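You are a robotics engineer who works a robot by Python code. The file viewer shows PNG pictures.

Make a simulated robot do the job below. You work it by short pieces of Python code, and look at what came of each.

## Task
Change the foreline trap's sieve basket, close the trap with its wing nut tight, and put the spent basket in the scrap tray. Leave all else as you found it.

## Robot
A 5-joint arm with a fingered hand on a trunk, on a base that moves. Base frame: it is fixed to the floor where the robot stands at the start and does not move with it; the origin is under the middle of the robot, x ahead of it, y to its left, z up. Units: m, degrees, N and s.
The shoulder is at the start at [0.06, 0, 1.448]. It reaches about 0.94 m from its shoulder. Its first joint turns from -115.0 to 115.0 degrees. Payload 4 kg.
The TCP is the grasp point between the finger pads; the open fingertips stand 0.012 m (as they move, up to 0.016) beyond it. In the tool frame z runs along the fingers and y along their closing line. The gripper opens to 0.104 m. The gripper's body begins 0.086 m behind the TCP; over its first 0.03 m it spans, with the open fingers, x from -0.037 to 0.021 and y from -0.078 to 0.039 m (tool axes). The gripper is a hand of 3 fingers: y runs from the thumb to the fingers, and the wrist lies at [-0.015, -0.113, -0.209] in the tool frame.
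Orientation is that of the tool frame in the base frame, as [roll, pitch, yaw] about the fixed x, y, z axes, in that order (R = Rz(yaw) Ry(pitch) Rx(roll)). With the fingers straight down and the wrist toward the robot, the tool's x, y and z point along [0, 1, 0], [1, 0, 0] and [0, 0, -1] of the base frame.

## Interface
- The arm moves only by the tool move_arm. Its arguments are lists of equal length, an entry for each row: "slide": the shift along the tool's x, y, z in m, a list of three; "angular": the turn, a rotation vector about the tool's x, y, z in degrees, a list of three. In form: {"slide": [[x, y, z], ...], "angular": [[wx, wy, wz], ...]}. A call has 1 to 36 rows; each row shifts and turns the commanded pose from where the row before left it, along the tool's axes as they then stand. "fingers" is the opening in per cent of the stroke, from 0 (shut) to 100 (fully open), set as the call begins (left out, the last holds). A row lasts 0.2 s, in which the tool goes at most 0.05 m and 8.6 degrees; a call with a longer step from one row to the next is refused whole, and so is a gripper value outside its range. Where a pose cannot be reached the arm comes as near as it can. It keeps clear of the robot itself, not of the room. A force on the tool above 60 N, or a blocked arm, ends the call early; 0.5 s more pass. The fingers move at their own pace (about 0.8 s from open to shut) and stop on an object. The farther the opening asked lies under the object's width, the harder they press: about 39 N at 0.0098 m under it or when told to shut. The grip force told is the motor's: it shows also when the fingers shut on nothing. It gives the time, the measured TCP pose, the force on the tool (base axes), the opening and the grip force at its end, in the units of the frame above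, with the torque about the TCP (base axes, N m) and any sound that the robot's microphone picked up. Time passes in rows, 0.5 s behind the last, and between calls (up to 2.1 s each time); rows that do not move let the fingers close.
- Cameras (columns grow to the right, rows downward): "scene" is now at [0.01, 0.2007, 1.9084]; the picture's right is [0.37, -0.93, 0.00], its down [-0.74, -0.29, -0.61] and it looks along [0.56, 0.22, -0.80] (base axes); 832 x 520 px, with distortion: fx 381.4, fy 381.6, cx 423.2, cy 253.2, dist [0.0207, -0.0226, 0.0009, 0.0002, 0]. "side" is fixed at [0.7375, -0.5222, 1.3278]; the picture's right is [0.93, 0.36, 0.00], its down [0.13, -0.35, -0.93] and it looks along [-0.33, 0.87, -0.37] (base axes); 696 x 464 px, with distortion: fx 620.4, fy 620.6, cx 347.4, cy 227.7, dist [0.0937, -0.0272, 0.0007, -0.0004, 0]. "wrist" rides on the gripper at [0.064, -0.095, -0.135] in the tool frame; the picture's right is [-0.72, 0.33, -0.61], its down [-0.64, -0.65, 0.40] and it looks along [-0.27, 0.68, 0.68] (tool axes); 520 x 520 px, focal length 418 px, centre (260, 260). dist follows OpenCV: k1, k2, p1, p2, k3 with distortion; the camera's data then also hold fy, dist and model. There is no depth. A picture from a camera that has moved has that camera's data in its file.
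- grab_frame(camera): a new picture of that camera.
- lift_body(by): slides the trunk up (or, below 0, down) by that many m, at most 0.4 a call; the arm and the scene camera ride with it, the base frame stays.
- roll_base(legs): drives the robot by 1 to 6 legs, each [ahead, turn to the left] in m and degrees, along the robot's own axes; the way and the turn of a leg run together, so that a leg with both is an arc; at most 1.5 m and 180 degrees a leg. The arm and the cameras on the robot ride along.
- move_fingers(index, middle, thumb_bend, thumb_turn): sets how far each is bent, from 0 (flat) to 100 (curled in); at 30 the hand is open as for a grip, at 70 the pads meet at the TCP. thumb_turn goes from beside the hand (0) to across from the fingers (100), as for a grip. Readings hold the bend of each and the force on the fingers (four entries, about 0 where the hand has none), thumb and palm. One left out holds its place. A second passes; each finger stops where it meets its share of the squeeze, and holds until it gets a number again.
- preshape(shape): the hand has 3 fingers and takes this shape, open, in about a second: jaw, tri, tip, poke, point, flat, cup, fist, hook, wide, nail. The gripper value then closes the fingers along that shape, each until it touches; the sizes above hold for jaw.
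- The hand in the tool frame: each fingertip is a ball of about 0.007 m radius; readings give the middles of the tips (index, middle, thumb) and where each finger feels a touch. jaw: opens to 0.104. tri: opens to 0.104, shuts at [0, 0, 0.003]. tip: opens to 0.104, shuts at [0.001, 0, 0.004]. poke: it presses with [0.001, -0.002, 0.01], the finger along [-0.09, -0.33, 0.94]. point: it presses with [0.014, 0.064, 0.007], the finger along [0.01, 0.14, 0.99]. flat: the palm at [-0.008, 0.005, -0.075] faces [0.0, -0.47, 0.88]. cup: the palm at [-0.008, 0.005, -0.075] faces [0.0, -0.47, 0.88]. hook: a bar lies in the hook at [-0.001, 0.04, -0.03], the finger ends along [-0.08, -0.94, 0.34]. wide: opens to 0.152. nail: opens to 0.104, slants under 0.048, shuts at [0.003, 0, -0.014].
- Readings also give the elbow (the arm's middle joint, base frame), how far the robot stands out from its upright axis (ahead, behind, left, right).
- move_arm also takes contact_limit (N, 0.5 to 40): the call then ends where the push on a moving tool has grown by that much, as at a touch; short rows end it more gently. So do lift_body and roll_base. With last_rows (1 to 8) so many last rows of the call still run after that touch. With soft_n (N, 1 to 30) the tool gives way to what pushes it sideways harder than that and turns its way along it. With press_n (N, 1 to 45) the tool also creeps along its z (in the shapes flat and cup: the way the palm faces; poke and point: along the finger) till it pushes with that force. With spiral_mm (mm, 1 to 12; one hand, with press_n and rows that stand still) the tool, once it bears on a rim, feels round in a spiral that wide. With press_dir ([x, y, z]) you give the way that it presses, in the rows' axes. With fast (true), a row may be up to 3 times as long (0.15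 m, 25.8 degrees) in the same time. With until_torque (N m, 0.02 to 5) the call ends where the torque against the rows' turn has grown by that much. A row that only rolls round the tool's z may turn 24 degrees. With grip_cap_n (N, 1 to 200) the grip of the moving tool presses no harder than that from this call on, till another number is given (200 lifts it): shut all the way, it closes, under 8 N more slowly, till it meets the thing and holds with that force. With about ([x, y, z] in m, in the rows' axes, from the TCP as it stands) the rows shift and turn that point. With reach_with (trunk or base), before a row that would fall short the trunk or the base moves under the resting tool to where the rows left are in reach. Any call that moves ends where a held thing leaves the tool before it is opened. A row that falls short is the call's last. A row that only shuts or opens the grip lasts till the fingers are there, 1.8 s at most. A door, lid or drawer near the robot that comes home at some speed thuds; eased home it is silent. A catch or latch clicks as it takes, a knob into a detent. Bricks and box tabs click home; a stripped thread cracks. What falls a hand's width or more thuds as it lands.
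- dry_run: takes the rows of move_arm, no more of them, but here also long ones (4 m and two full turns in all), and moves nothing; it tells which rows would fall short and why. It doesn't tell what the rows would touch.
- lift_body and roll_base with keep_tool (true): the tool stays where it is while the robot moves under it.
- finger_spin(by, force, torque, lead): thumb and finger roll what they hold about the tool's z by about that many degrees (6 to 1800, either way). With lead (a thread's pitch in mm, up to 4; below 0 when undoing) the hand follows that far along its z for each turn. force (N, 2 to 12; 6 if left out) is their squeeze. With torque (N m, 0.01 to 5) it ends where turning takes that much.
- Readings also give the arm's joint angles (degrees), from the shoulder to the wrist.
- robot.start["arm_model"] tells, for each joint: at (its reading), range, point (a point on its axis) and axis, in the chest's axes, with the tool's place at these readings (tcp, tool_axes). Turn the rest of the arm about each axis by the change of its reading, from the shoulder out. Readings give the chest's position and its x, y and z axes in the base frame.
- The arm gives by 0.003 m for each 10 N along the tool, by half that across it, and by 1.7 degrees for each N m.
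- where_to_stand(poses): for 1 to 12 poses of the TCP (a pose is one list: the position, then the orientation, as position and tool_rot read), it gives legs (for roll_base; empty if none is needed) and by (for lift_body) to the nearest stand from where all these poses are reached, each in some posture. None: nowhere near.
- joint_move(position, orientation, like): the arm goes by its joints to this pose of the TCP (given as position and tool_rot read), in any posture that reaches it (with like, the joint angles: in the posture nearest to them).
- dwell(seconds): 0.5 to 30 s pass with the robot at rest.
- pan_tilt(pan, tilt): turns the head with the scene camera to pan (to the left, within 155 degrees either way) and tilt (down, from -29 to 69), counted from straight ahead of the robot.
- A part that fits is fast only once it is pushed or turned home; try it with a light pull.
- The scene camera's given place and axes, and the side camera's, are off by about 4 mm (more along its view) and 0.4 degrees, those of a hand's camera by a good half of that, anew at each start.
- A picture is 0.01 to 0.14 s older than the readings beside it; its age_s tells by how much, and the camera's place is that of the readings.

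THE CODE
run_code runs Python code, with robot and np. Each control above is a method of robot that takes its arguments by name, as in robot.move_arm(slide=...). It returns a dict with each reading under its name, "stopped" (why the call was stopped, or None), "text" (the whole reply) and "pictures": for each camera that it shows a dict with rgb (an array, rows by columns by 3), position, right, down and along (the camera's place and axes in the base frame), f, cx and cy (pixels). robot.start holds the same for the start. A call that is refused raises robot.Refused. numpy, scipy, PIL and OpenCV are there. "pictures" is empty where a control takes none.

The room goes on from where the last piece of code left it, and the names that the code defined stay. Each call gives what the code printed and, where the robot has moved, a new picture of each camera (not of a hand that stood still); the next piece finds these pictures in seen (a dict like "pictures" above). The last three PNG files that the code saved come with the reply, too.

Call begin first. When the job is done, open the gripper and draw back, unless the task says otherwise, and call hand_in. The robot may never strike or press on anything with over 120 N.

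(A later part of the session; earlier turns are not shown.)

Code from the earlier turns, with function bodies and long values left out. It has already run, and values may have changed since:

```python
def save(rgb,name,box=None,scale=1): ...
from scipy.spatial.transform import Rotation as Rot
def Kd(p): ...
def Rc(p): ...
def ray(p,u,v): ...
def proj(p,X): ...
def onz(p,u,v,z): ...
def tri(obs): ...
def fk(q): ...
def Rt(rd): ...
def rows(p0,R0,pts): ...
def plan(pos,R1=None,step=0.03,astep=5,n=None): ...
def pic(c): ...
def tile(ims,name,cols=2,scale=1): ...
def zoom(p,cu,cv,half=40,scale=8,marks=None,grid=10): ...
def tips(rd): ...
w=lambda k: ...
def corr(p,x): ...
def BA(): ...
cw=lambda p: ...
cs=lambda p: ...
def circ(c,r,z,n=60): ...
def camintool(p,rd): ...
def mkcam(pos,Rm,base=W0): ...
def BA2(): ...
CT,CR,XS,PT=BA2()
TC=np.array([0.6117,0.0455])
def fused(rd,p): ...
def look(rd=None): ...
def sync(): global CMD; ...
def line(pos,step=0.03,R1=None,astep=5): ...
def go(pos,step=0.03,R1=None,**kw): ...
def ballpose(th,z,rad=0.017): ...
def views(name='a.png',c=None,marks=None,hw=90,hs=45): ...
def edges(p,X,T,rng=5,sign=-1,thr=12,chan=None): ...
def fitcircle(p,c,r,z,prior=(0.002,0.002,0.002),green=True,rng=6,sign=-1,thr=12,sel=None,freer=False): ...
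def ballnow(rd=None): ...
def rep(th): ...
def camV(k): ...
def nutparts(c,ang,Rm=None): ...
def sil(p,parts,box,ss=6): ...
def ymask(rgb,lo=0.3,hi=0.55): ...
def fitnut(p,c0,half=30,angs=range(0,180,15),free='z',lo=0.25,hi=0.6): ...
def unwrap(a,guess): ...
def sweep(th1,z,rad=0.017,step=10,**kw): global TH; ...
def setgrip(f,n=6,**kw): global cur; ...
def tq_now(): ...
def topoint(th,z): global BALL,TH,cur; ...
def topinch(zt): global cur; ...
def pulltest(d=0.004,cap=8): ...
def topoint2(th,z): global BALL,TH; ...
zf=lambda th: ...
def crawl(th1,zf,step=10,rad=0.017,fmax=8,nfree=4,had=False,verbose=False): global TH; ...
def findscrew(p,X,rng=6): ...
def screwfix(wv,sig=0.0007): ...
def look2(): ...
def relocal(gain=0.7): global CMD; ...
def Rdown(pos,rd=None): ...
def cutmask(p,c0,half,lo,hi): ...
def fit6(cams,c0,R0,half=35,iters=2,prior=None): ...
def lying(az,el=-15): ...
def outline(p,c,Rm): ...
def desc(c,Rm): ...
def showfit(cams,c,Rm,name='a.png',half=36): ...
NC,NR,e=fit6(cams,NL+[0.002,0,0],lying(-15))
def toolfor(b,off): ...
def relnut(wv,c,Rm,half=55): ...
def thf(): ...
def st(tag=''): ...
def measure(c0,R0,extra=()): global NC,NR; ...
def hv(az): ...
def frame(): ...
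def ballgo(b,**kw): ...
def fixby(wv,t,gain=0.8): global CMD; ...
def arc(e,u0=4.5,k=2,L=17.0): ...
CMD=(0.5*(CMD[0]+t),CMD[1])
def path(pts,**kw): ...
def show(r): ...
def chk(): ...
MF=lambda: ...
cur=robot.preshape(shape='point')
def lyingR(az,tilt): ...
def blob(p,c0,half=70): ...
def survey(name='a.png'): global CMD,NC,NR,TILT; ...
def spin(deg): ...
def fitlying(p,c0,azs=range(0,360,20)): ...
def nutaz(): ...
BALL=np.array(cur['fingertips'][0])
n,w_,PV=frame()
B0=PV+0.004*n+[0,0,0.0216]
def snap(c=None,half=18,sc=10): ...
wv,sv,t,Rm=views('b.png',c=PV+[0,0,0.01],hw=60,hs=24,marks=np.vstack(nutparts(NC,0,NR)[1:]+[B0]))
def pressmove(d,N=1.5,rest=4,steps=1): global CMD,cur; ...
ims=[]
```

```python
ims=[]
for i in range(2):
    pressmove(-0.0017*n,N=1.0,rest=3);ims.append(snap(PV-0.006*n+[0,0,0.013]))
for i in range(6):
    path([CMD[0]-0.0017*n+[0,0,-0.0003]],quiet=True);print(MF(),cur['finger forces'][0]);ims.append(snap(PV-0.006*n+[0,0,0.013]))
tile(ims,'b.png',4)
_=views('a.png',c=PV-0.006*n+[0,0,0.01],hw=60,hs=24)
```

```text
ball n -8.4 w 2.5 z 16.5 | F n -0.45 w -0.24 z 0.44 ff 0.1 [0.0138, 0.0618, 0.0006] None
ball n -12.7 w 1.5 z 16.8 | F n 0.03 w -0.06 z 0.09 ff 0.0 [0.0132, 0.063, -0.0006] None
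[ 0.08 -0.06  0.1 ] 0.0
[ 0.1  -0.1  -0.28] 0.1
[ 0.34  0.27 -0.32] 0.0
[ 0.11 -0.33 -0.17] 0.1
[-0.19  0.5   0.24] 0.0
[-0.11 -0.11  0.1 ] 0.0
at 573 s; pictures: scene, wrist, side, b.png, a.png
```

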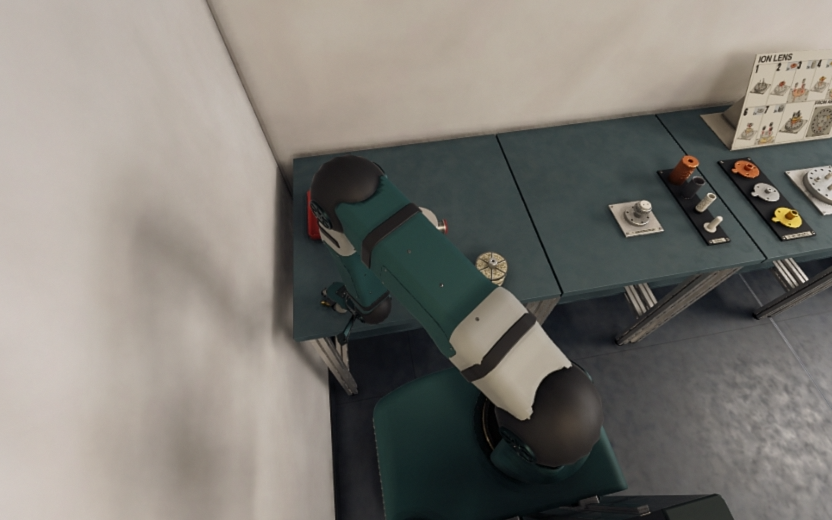

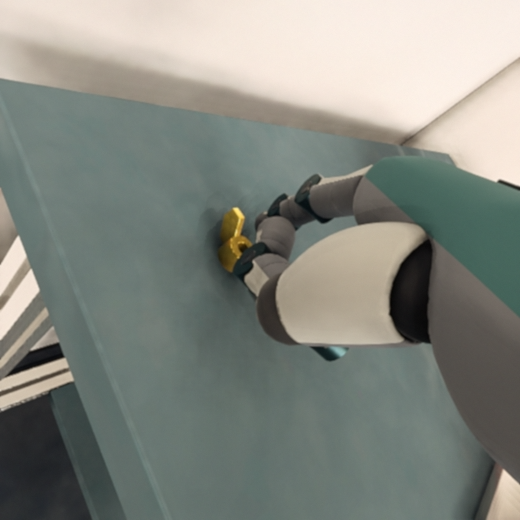

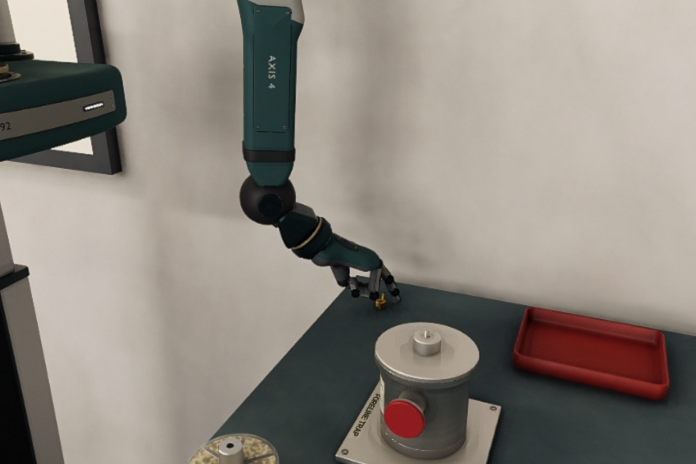

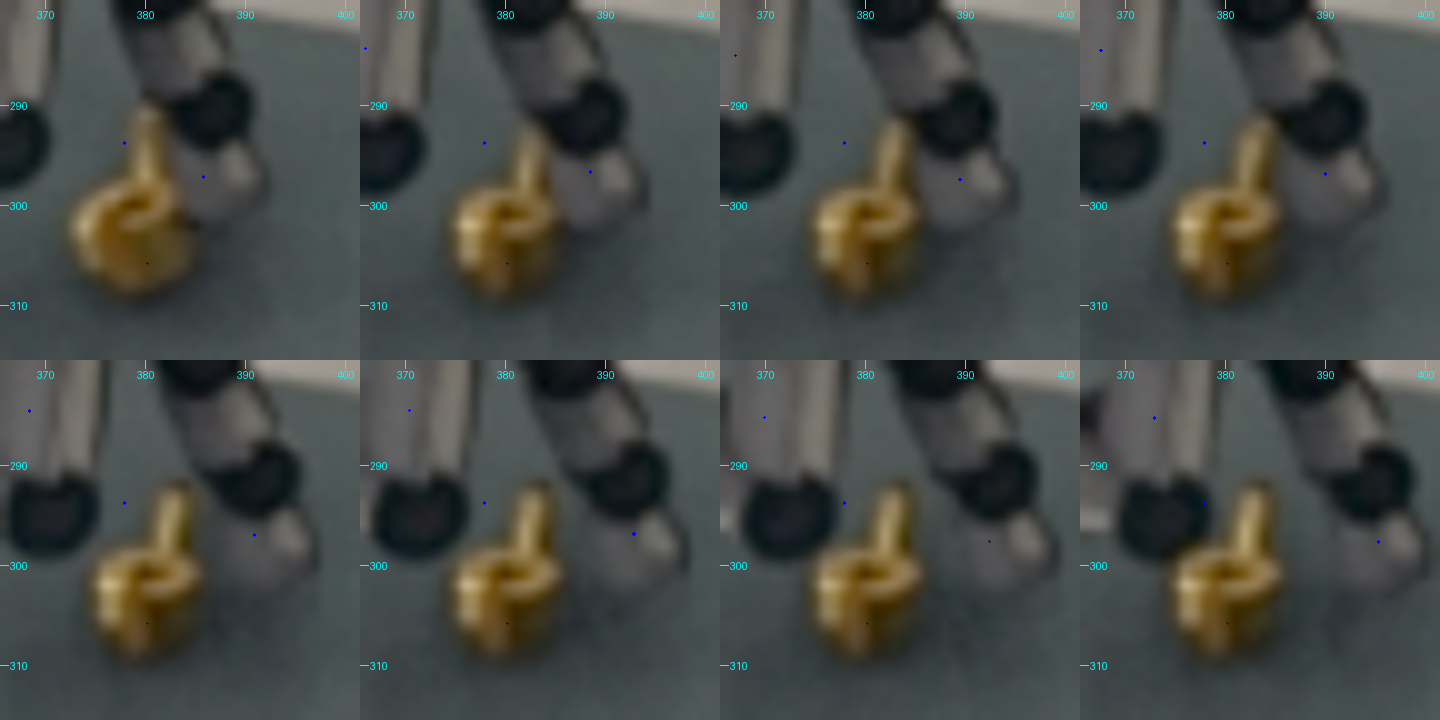

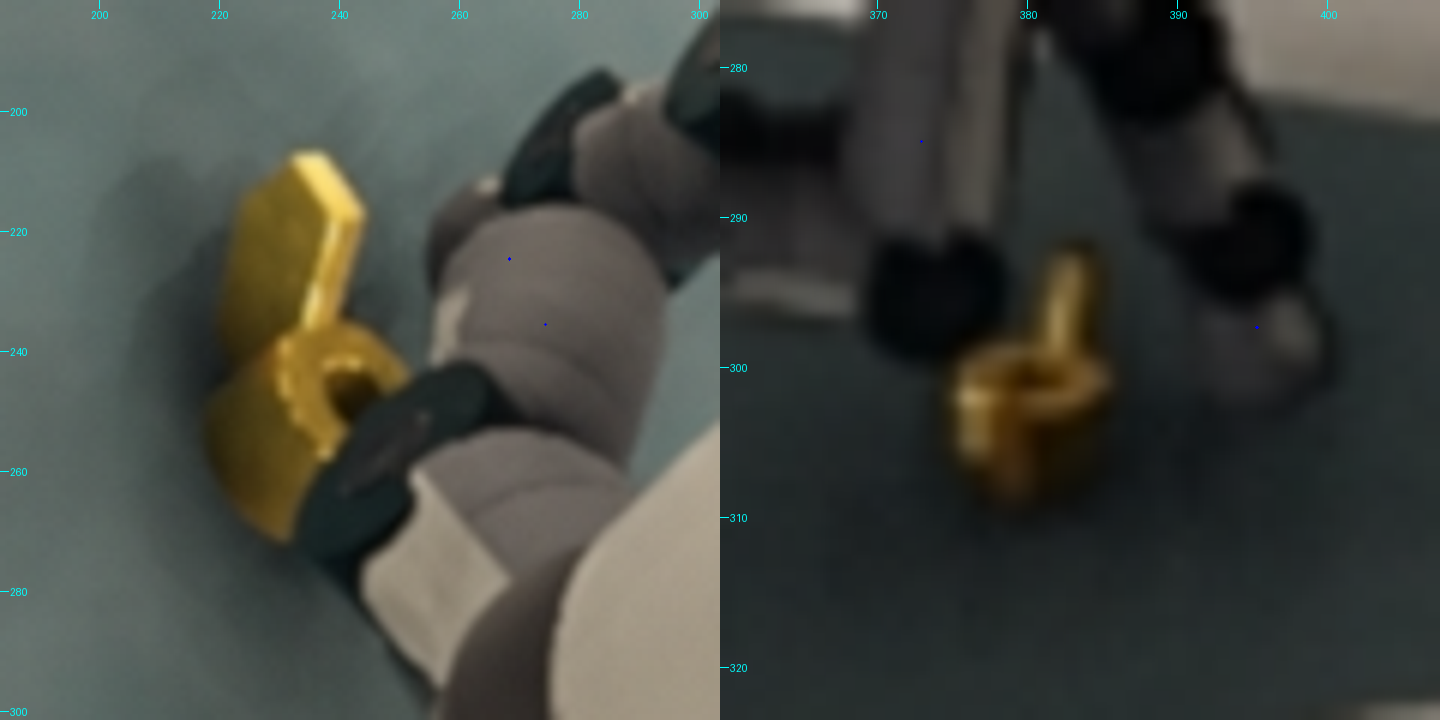

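```python
sync()
go(CMD[0]+[0,0,0.05],step=0.008,R1=CMD[1])
PITCH=0
go([0.445,0.255,0.93],step=0.012)
wv,sv,t,Rm=look()
NC,NR,e=fit6([wv,sv],np.array([0.4765,0.3095,0.8595]),Rot.from_euler('z',95,degrees=True).as_matrix(),half=40);print(e);desc(NC,NR);showfit([wv,sv],NC,NR)
NUT_UP=(NC.copy(),NR.copy())
go([0.46,0.25,1.04],step=0.02)
cur=robot.preshape(shape='jaw');setgrip(48,8,grip_cap_n=200)
go([0.58,0.10,1.04],step=0.02);go([*TC,1.03],step=0.015);relocal();print(cur['joint angles'],cur['chest position'])
```

```text
stop: None | t 575.3 pos [0.4518, 0.2719, 0.9073] rot [174.9, 0.2, 123.1] F [0.07, 0.01, -0.12] T [-0.03, -0.07, 0.04] open 0.0001 grip 0.0 ff [0.0, 0.0, 0.1, 0.0, 0.1, 0.0]
stop: None | t 576.7 pos [0.4433, 0.2538, 0.9289] rot [180.0, -0.1, 121.3] F [0.14, -0.06, -0.05] T [0.01, 0.01, 0.02] open 0.0001 grip 0.1 ff [0.1, 0.0, 0.0, 0.1, 0.0, 0.0]
212.18283809462764
top [0.4753 0.309  0.8614] axis az 29.7 el 86.5 wing az 88.9 wing el -1.8 lowest [np.float64(0.8504), np.float64(0.8521), np.float64(0.8525)]
stop: None | t 578.6 pos [0.4584, 0.2485, 1.038] rot [179.8, -0.2, 119.9] F [-0.26, -0.32, 0.31] T [0.01, 0.0, 0.03] open 0.0001 grip 0.1 ff [0.1, 0.0, 0.1, 0.0, 0.1, 0.0]
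stop: None | t 582.1 pos [0.4584, 0.2486, 1.0378] rot [179.8, -0.2, 119.9] F [0.02, 0.19, 0.27] T [0.0, 0.04, 0.01] open 0.0481 grip 0.0 ff [0.0, 0.1, 0.0, 0.0, 0.0, 0.1]
   tips [[0.0058, 0.0315, 0.0037], [-0.011, 0.032, 0.0039], [-0.001, -0.0331, 0.0029]] [51.0, 51.0, 52.0, 100.0]
stop: None | t 584.9 pos [0.5776, 0.0987, 1.0374] rot [-180.0, 0.0, 99.0] F [0.01, -0.08, -0.06] T [0.03, 0.0, 0.02] open 0.0481 grip 0.1 ff [0.1, 0.0, 0.0, 0.0, 0.0, 0.0]
stop: None | t 586.9 pos [0.6098, 0.0423, 1.0273] rot [-179.8, 0.0, 92.9] F [-0.12, 0.1, -0.47] T [0.04, 0.02, 0.01] open 0.0481 grip 0.0 ff [0.1, 0.1, 0.0, 0.0, 0.0, 0.0]
true-CMD [-0.0017 -0.0025 -0.002 ] screws 1 [ 0.1 -0.2] rot err [ 0.02  0.25 -0.19]
[-2.7, 43.2, 0.0, 112.7, 0.0, -12.8, 0.0] [-0.0001, 0.0002, 1.3243]
at 587 s; pictures: scene, wrist, side, a.png
```

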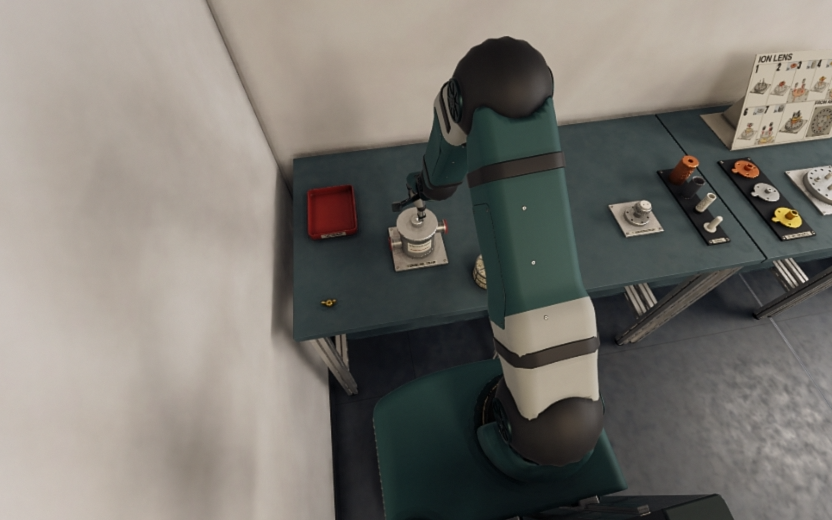

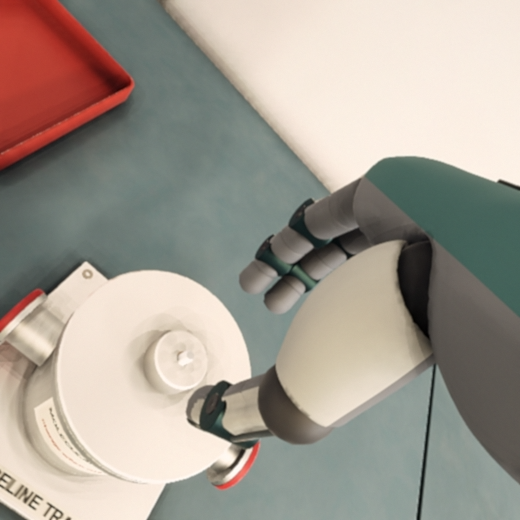

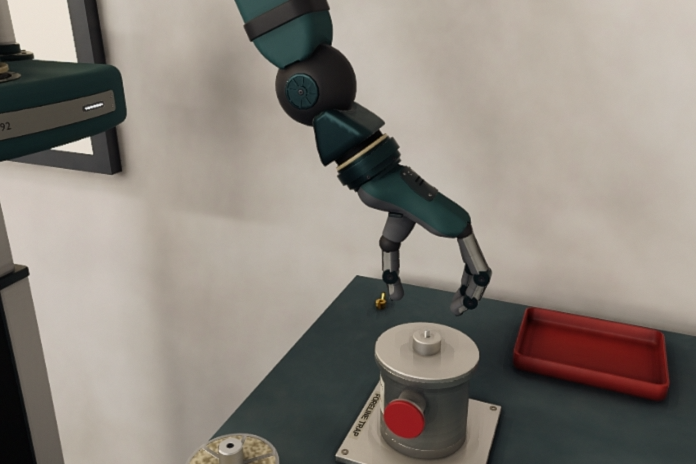

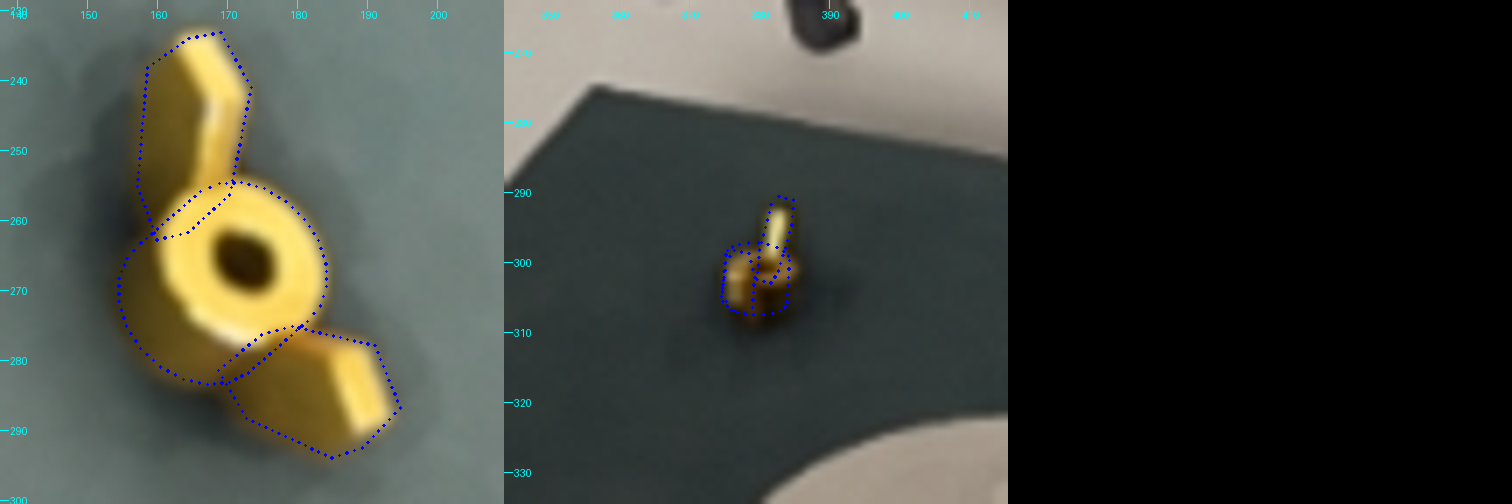

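```python
JAW=np.array([-0.002,0.0002,0.0])
go(toolfor([*TC,1.0],JAW),step=0.01);relocal(0.7)
go(toolfor([*TC,0.9765],JAW),step=0.004,contact_limit=3);chk();relocal(0.5)
go(toolfor([*TC,0.9762],JAW));chk()
LG=look2();print('tool',LG[2],'lid fit',fitcircle(LG[0],TC,0.055,0.9613,prior=(0.001,0.001,0.0003))[:3])
setgrip(0,8,grip_cap_n=20)
_=views('b.png',c=np.array([*TC,0.975]))
p0=CMD[0].copy()
for dz in (0.002,0.004,0.007):
    go(p0+[0,0,dz],contact_limit=15,step=0.002);chk()
print(cur['fingertips'])
_=views('a.png',c=np.array([*TC,0.975]),hw=120,hs=72)
```

```text
stop: None | t 588.2 pos [0.6117, 0.0472, 0.9995] rot [-179.8, -0.3, 93.0] F [-0.15, 0.53, -0.12] T [0.01, 0.0, -0.02] open 0.0481 grip 0.1 ff [0.1, 0.1, 0.0, 0.1, 0.0, 0.0]
true-CMD [ 0.0002 -0.0001 -0.0005] screws 1 [-0.4  0.1] rot err [ 0.2   0.22 -0.24]
stop: None | t 590.2 pos [0.6108, 0.0467, 0.9772] rot [179.7, 0.0, 93.1] F [0.46, 0.13, -0.08] T [-0.03, -0.02, 0.0] open 0.0481 grip 0.1 ff [0.1, 0.0, 0.0, 0.0, 0.1, 0.0]
true-CMD [-0.0006  0.0005  0.0006] screws 1 [-0.3 -0.2] rot err [ 0.11 -0.27 -0.18]
stop: None | t 591.1 pos [0.6112, 0.0478, 0.9753] rot [179.7, 0.0, 93.1] F [0.25, 0.08, -0.29] T [0.01, 0.0, 0.03] open 0.0481 grip 0.1 ff [0.0, 0.1, 0.0, 0.1, 0.0, 0.1]
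tool [0.6109 0.0481 0.9757] lid fit (array([-0.0007,  0.0001,  0.0006,  0.    ]), 60, np.float64(0.09736206204788452))
stop: None | t 593.7 pos [0.6109, 0.048, 0.9752] rot [179.7, 0.0, 93.1] F [-0.27, 0.13, 0.25] T [0.0, 0.02, 0.01] open 0.0214 grip 13.9 ff [8.0, 4.0, 0.1, 0.0, 13.4, 0.0]
    ['touch: [[0.0042, 0.0127, 0.0044], [-0.0092, 0.0136, 0.0036], [-0.0002, -0.0143, 0.0032]]']
   tips [[0.0078, 0.0166, 0.0039], [-0.0112, 0.0185, 0.0039], [0.0002, -0.0192, 0.0033]] [63.0, 62.0, 62.0, 100.0]
stop: None | t 594.7 pos [0.6107, 0.0473, 0.9761] rot [179.7, 0.0, 93.1] F [-0.32, -0.15, -1.73] T [0.0, 0.0, -0.01] open 0.0213 grip 14.0 ff [8.2, 4.3, 0.0, 0.0, 13.1, 0.0]
    ['touch: [[0.0049, 0.0131, 0.0043], [-0.0087, 0.0148, 0.0039], [0.0004, -0.0135, 0.0028]]']
stop: None | t 595.7 pos [0.6107, 0.0473, 0.9788] rot [179.7, 0.0, 93.1] F [-0.42, -0.12, -2.12] T [0.01, 0.01, 0.01] open 0.0215 grip 20.1 ff [12.9, 8.1, 0.0, 0.0, 18.4, 0.0]
    ['touch: [[0.0045, 0.0138, 0.004], [-0.0085, 0.0139, 0.0042], [0.0001, -0.0134, 0.003]]']
stop: None | t 597.2 pos [0.6106, 0.0475, 0.9819] rot [179.7, 0.0, 93.1] F [-0.58, -0.04, -2.1] T [0.01, -0.02, -0.01] open 0.0205 grip 13.7 ff [9.4, 6.0, 0.0, 0.0, 13.9, 0.1]
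    ['touch: [[0.0038, 0.0139, 0.0039], [-0.0084, 0.0144, 0.0041], [-0.0001, -0.0129, 0.0022]]']
[[0.0055, 0.0172, 0.0037], [-0.0112, 0.0185, 0.0039], [0.0002, -0.0192, 0.0033]]
at 597 s; pictures: scene, wrist, side, b.png, a.png
```

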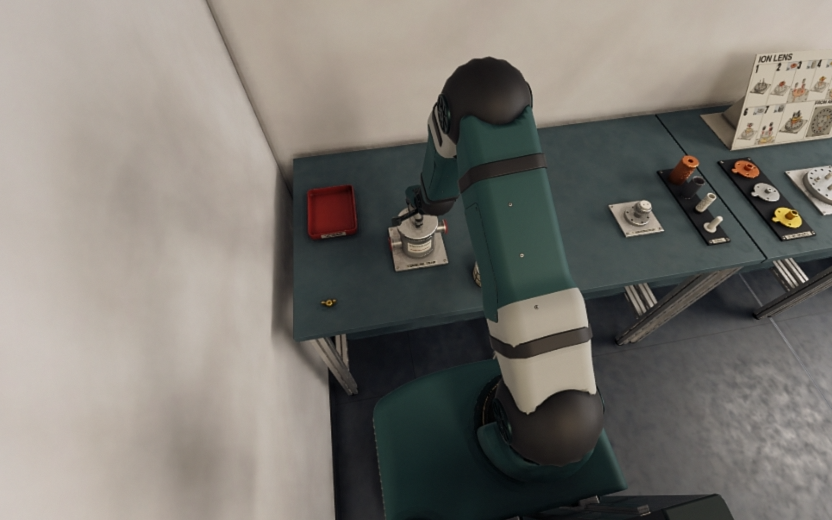

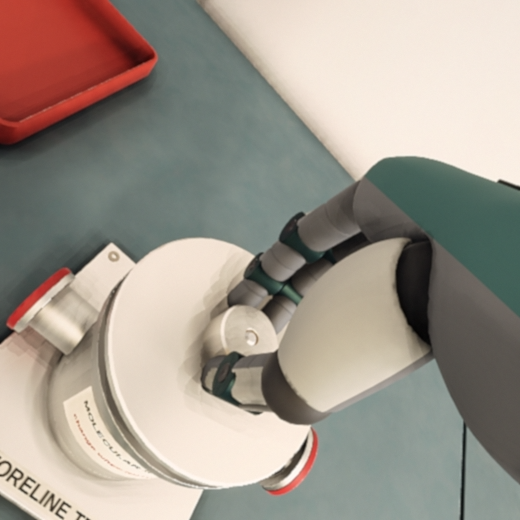

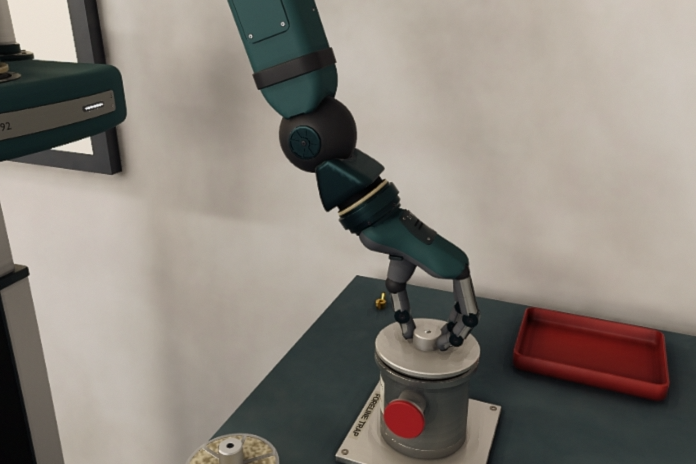

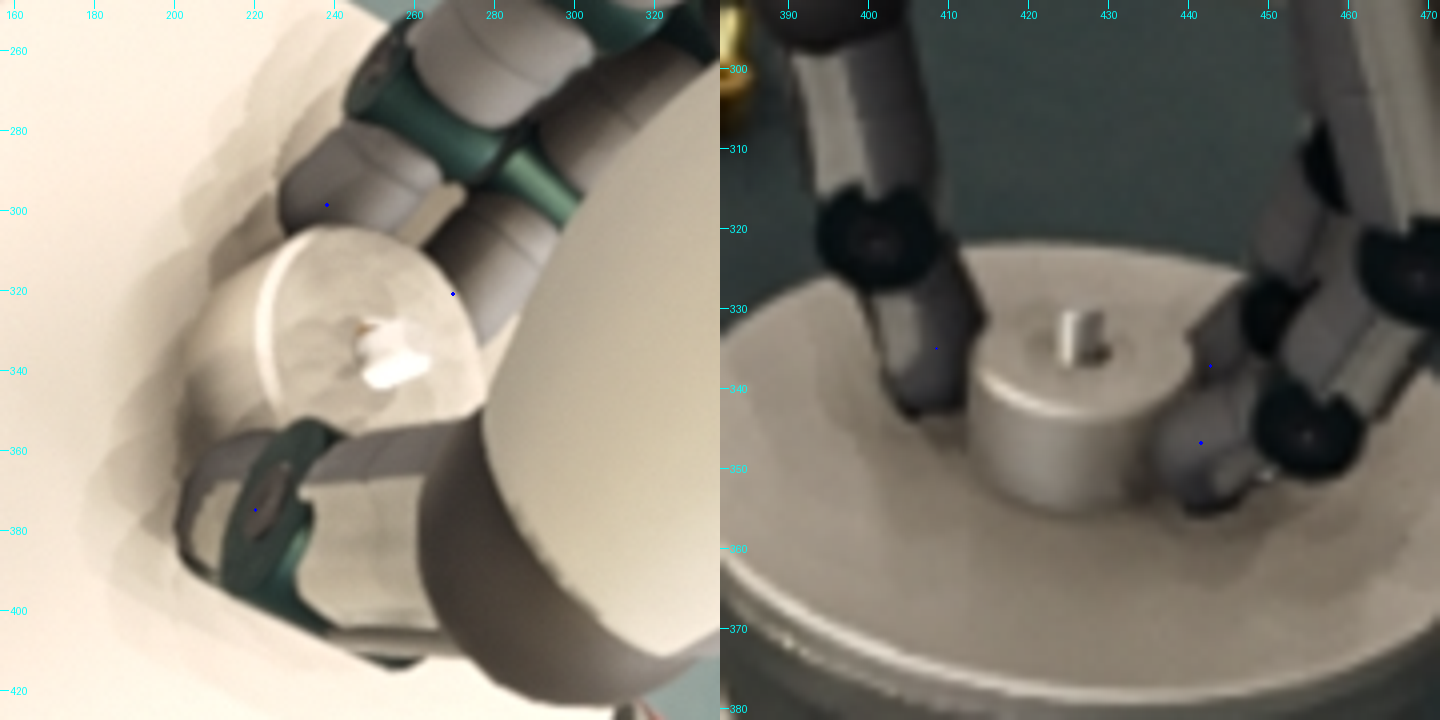

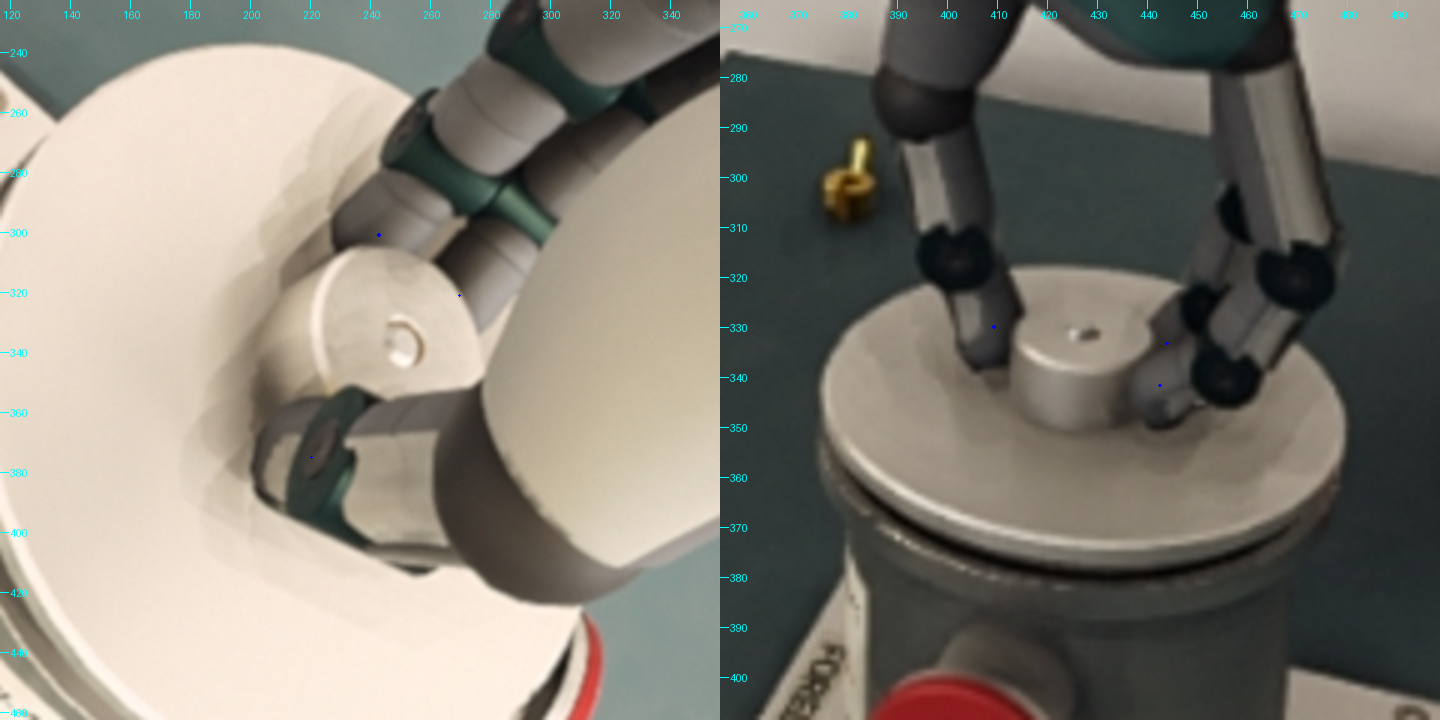

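```python
go(p0+[0,0,0.02],contact_limit=6,step=0.003);chk()
go(p0+[0,0,0.045],contact_limit=6,step=0.005);chk();print(cur['fingertips'])
LH=look2()
cur=robot.dwell(seconds=2);show(cur);print(cur['fingertips'])
_=views('a.png',c=np.array([*TC,1.0]),hw=120,hs=72)
```

```text
stop: None | t 599.0 pos [0.6124, 0.0464, 0.996] rot [179.7, 0.0, 93.1] F [0.19, 0.57, -2.03] T [0.02, -0.02, 0.0] open 0.0201 grip 19.8 ff [12.5, 7.3, 0.0, 0.0, 18.9, 0.1]
    ['touch: [[0.0046, 0.0129, 0.0041], [-0.0091, 0.0124, 0.004], [0.0, -0.0133, 0.0036]]']
stop: None | t 600.8 pos [0.6112, 0.047, 1.0206] rot [179.7, 0.1, 93.1] F [-0.08, 0.42, -2.1] T [0.01, -0.01, 0.04] open 0.0201 grip 19.5 ff [12.2, 7.6, 0.0, 0.1, 18.7, 0.0]
    ['touch: [[0.004, 0.013, 0.0037], [-0.0094, 0.0132, 0.0042], [0.0001, -0.0132, 0.0027]]']
[[0.0062, 0.016, 0.0048], [-0.0117, 0.0182, 0.0042], [-0.001, -0.0191, 0.0026]]
stop: None | t 602.8 pos [0.6113, 0.047, 1.0206] rot [179.7, 0.1, 93.1] F [0.01, 0.02, -2.08] T [0.02, 0.03, 0.02] open 0.0201 grip 19.6 ff [12.4, 7.6, 0.0, 0.0, 18.7, 0.0]
    ['touch: [[0.0041, 0.0128, 0.0037], [-0.0086, 0.0137, 0.0039], [-0.0002, -0.0142, 0.0032]]']
[[0.0062, 0.016, 0.0048], [-0.0117, 0.0182, 0.0042], [-0.001, -0.0191, 0.0026]]
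at 603 s; pictures: scene, wrist, side, a.png
```

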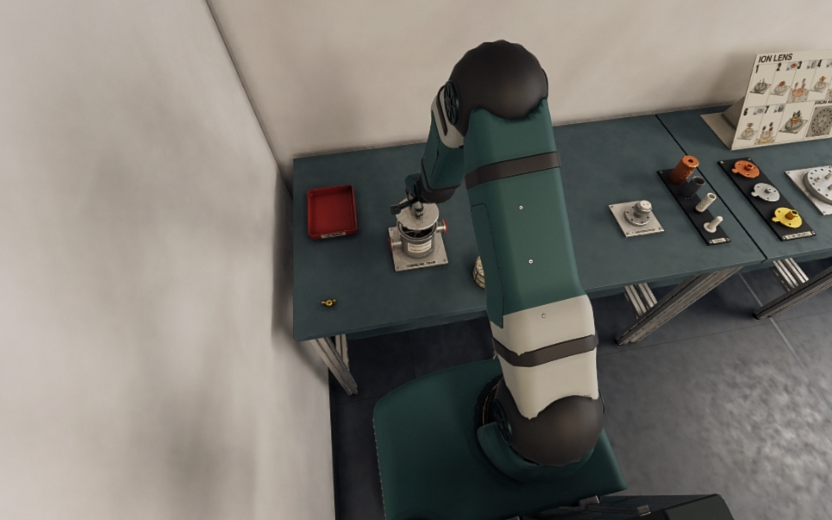

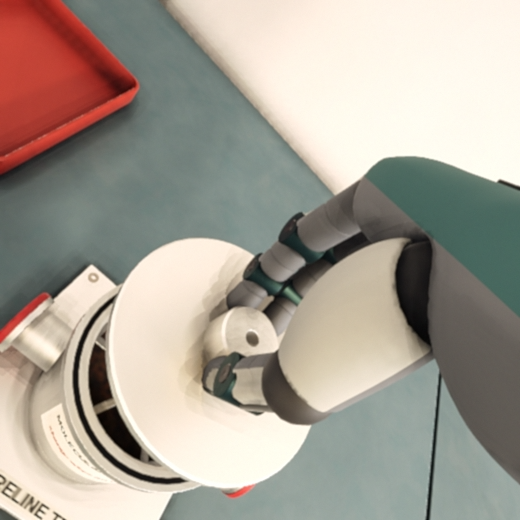

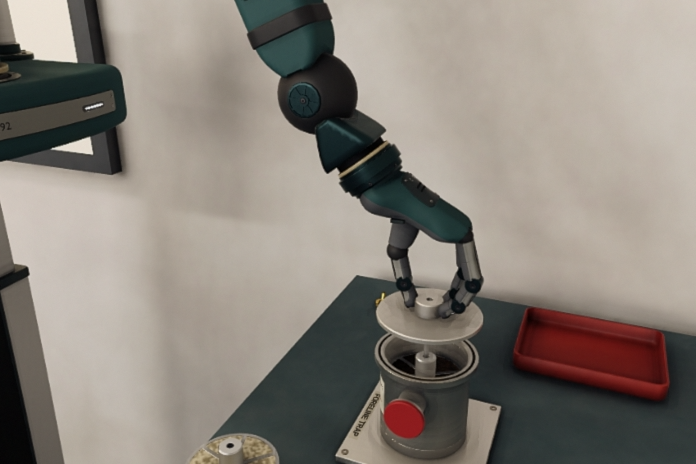

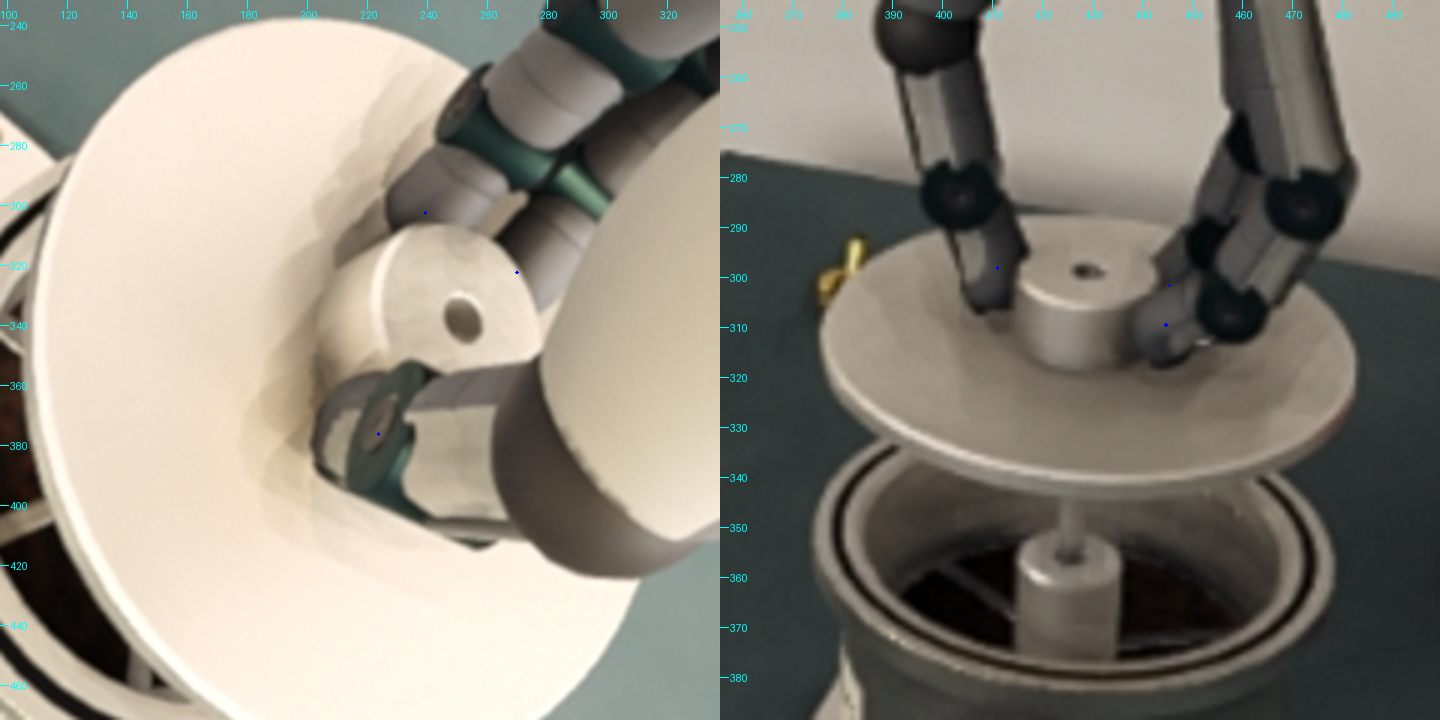

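```python
LP=np.array([0.56,0.228])
go(toolfor([*TC,1.03],JAW),step=0.005);chk()
go(toolfor([*LP,1.03],JAW),step=0.012);chk();print(cur['fingertips'])
go(toolfor([*LP,0.88],JAW),step=0.012);chk()
go(toolfor([*LP,0.862],JAW),step=0.0015,contact_limit=2.5)
cur=robot.dwell(seconds=1);show(cur)
_=views('a.png',c=np.array([*LP,0.87]),hw=120,hs=72)
```

```text
stop: None | t 603.9 pos [0.6106, 0.0482, 1.0289] rot [179.7, 0.0, 93.1] F [0.17, 0.47, -1.98] T [0.01, -0.04, -0.02] open 0.0201 grip 19.3 ff [12.2, 7.7, 0.0, 0.0, 18.7, 0.0]
    ['touch: [[0.0042, 0.0128, 0.0042], [-0.0094, 0.0129, 0.0042], [-0.0005, -0.0134, 0.003]]']
stop: None | t 607.8 pos [0.558, 0.2308, 1.0292] rot [179.9, 0.1, 113.1] F [0.17, 0.19, -2.26] T [-0.02, 0.01, 0.02] open 0.0205 grip 19.9 ff [13.9, 8.7, 0.0, 0.0, 19.6, 0.0]
    ['touch: [[0.0048, 0.0133, 0.003], [-0.008, 0.0142, 0.0043], [-0.0009, -0.0149, 0.0027]]']
[[0.0075, 0.0162, 0.0021], [-0.0096, 0.0179, 0.004], [-0.001, -0.0191, 0.0026]]
stop: None | t 611.1 pos [0.5581, 0.2296, 0.8801] rot [179.8, 0.1, 113.1] F [0.11, 0.33, -2.27] T [-0.01, 0.0, -0.01] open 0.0205 grip 20.1 ff [13.8, 6.4, 0.1, 0.1, 17.8, 0.0]
    ['touch: [[0.0045, 0.013, 0.0028], [-0.0074, 0.0139, 0.0043], [0.0002, -0.0143, 0.003]]']
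stop: stopped in row 9: the force on the tool changed by as much as was asked; the commanded pose now lies on the row's line, as far along as the tool got | t 613.4 pos [0.5584, 0.2284, 0.8708] rot [179.9, 0.1, 113.1] F [-0.3, 0.3, -2.0] T [-0.01, 0.03, -0.03] open 0.0205 grip 19.8 ff [13.7, 7.2, 0.1, 0.1, 18.5, 0.0]
    ['touch: [[0.0052, 0.0116, 0.003], [-0.0077, 0.013, 0.0039], [0.0006, -0.0141, 0.0031]]', "stopped in row 9: the force on the tool changed by as much as was asked; the commanded pose now lies on the row's line, as far along as the tool got"]
!! STOP/SOUND stopped in row 9: the force on the tool changed by as much as was asked; the commanded pose now lies on the row's line, as far along as the tool got None
stop: None | t 614.4 pos [0.5584, 0.2284, 0.8707] rot [179.9, 0.1, 113.1] F [-0.19, 0.03, -1.12] T [-0.02, 0.06, -0.01] open 0.0205 grip 20.1 ff [13.0, 8.1, 0.0, 0.0, 19.1, 0.1]
    ['touch: [[0.0052, 0.0124, 0.0027], [-0.0082, 0.0138, 0.004], [0.0004, -0.014, 0.0023]]']
at 614 s; pictures: scene, wrist, side, a.png
```

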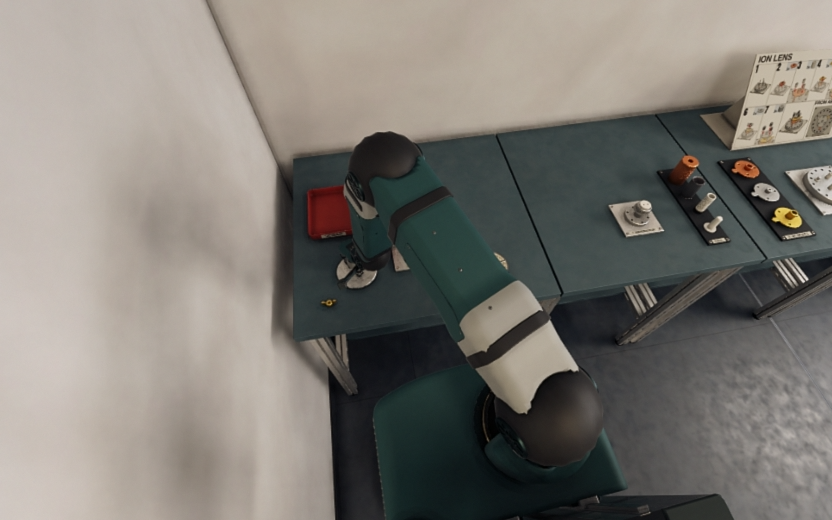

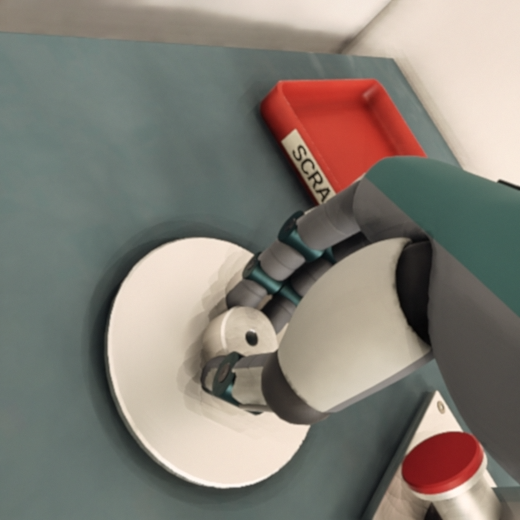

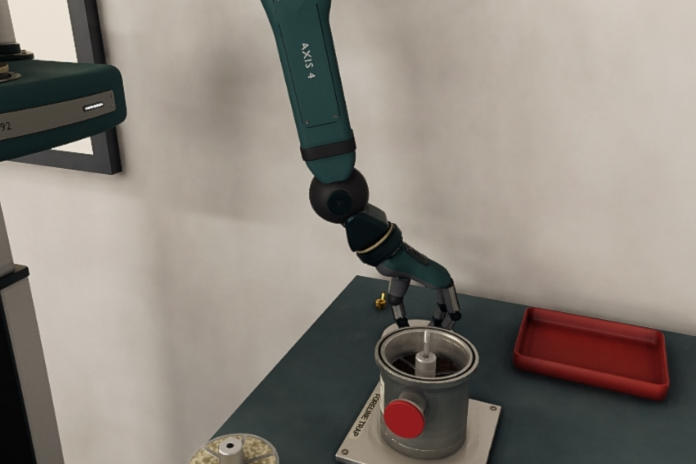

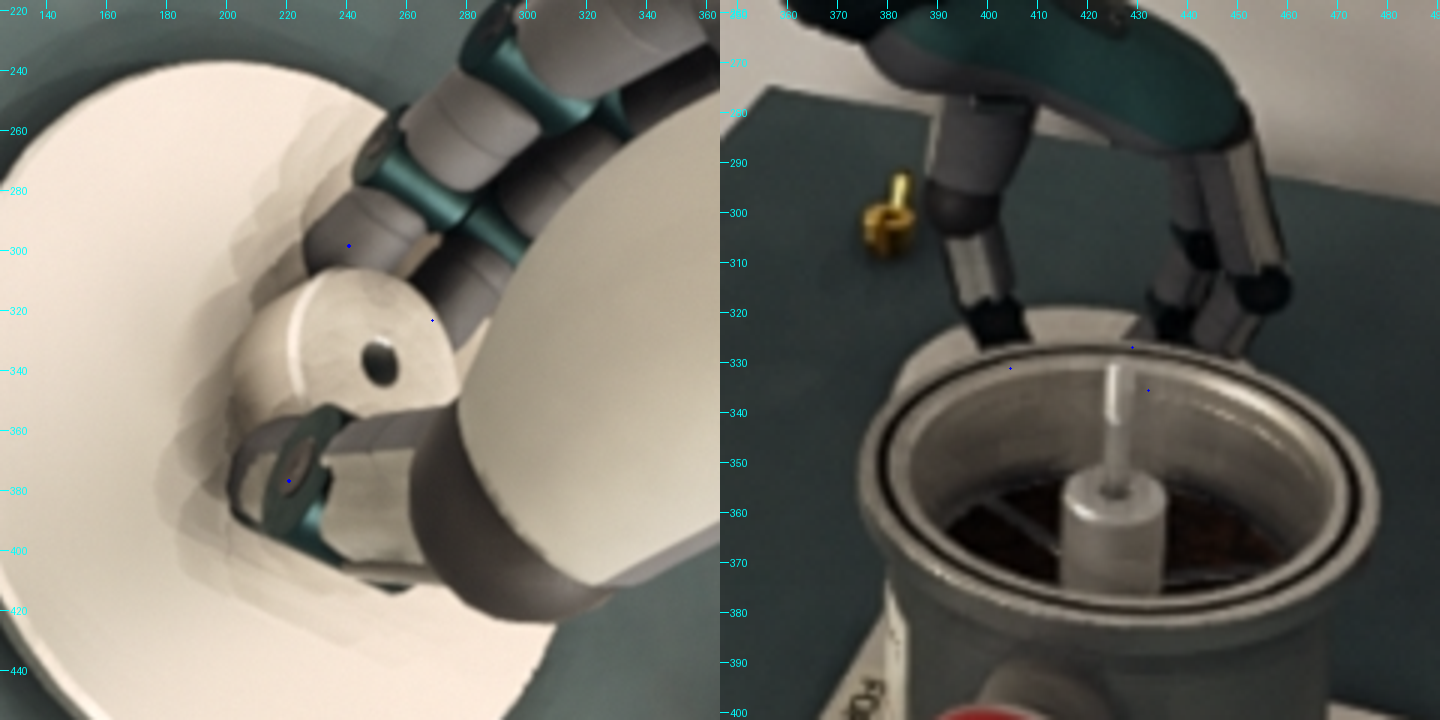

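```python
go(CMD[0]+[0,0,-0.0008]);LIDPOSE=look2()[2:4];print(LIDPOSE[0])
setgrip(48,6)
go(CMD[0]+[0,0,0.04],step=0.008);LV=look2()
go([0.545,0.20,1.04],step=0.02)
VT=[]
for pos in ([0.55,0.03,1.05],[0.625,0.03,1.05]):
    go(pos,step=0.02);VT.append(look2());print(VT[-1][2]-CMD[0],VT[-1][4:])
M=np.vstack([circ(TC,0.055,0.956,90),circ(TC,0.045,0.956,90),circ(TC,0.011,0.951,30),circ(TC,0.003,0.984,12),circ(TC,0.043,0.929,60)])
tile([zoom(p,*proj(p,[*TC,0.955])[0],half=h,scale=sc,marks=proj(p,M),grid=20) for p,h,sc in[(VT[0][0],90,4),(VT[1][0],90,4),(VT[1][1],60,6)]]+[zoom(LV[0],*proj(LV[0],[*LP,0.86])[0],half=120,scale=3,grid=20,marks=proj(LV[0],np.vstack([circ(LP,0.055,0.855),circ(LP,0.015,0.871)])))],'a.png')
```

```text
stop: None | t 615.2 pos [0.5585, 0.2284, 0.8704] rot [179.9, 0.1, 113.1] F [-0.37, 0.28, -0.56] T [0.0, 0.0, -0.02] open 0.0206 grip 19.7 ff [13.4, 8.0, 0.1, 0.0, 19.1, 0.0]
    ['touch: [[0.0043, 0.0121, 0.0033], [-0.0079, 0.0142, 0.0039], [0.0002, -0.0143, 0.003]]']
[0.559  0.2298 0.8706]
stop: None | t 617.4 pos [0.5598, 0.2295, 0.87] rot [179.8, 0.1, 113.1] F [0.08, -0.22, 0.79] T [0.02, -0.02, -0.02] open 0.0516 grip 0.0 ff [0.0, 0.4, 0.0, 0.0, 0.1, 0.0]
    ['touch: [-, [-0.0076, 0.0317, 0.0119], -]']
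   tips [[0.0064, 0.0322, 0.0039], [-0.0112, 0.0315, 0.0037], [0.0, -0.034, 0.002]] [51.0, 51.0, 50.0, 100.0]
stop: None | t 619.1 pos [0.5576, 0.2299, 0.9086] rot [179.8, 0.1, 113.1] F [-0.1, -0.14, 0.02] T [0.01, 0.01, -0.03] open 0.0516 grip 0.2 ff [0.1, 0.1, 0.1, 0.1, 0.1, 0.0]
stop: None | t 621.3 pos [0.5439, 0.1989, 1.0388] rot [179.7, -0.1, 110.6] F [-0.02, 0.01, -0.18] T [-0.07, 0.01, 0.0] open 0.0511 grip 0.1 ff [0.0, 0.0, 0.0, 0.0, 0.0, 0.0]
stop: None | t 623.8 pos [0.5488, 0.0296, 1.0506] rot [180.0, -0.2, 91.5] F [0.25, -0.07, 0.2] T [0.02, 0.0, 0.01] open 0.0511 grip 0.1 ff [0.2, 0.0, 0.1, 0.0, 0.0, 0.0]
[-0.0007  0.0004  0.0001] (2, array([-0.3, -0.3,  0.2,  0.2]))
stop: None | t 625.2 pos [0.6244, 0.0307, 1.0486] rot [180.0, -0.1, 91.4] F [0.27, 0.34, -0.22] T [-0.02, 0.0, -0.01] open 0.0511 grip 0.2 ff [0.0, 0.0, 0.0, 0.0, 0.0, 0.0]
[-0.0003 -0.0003 -0.0015] (1, array([0.2, 0.3]))
at 625 s; pictures: scene, wrist, side, a.png
```

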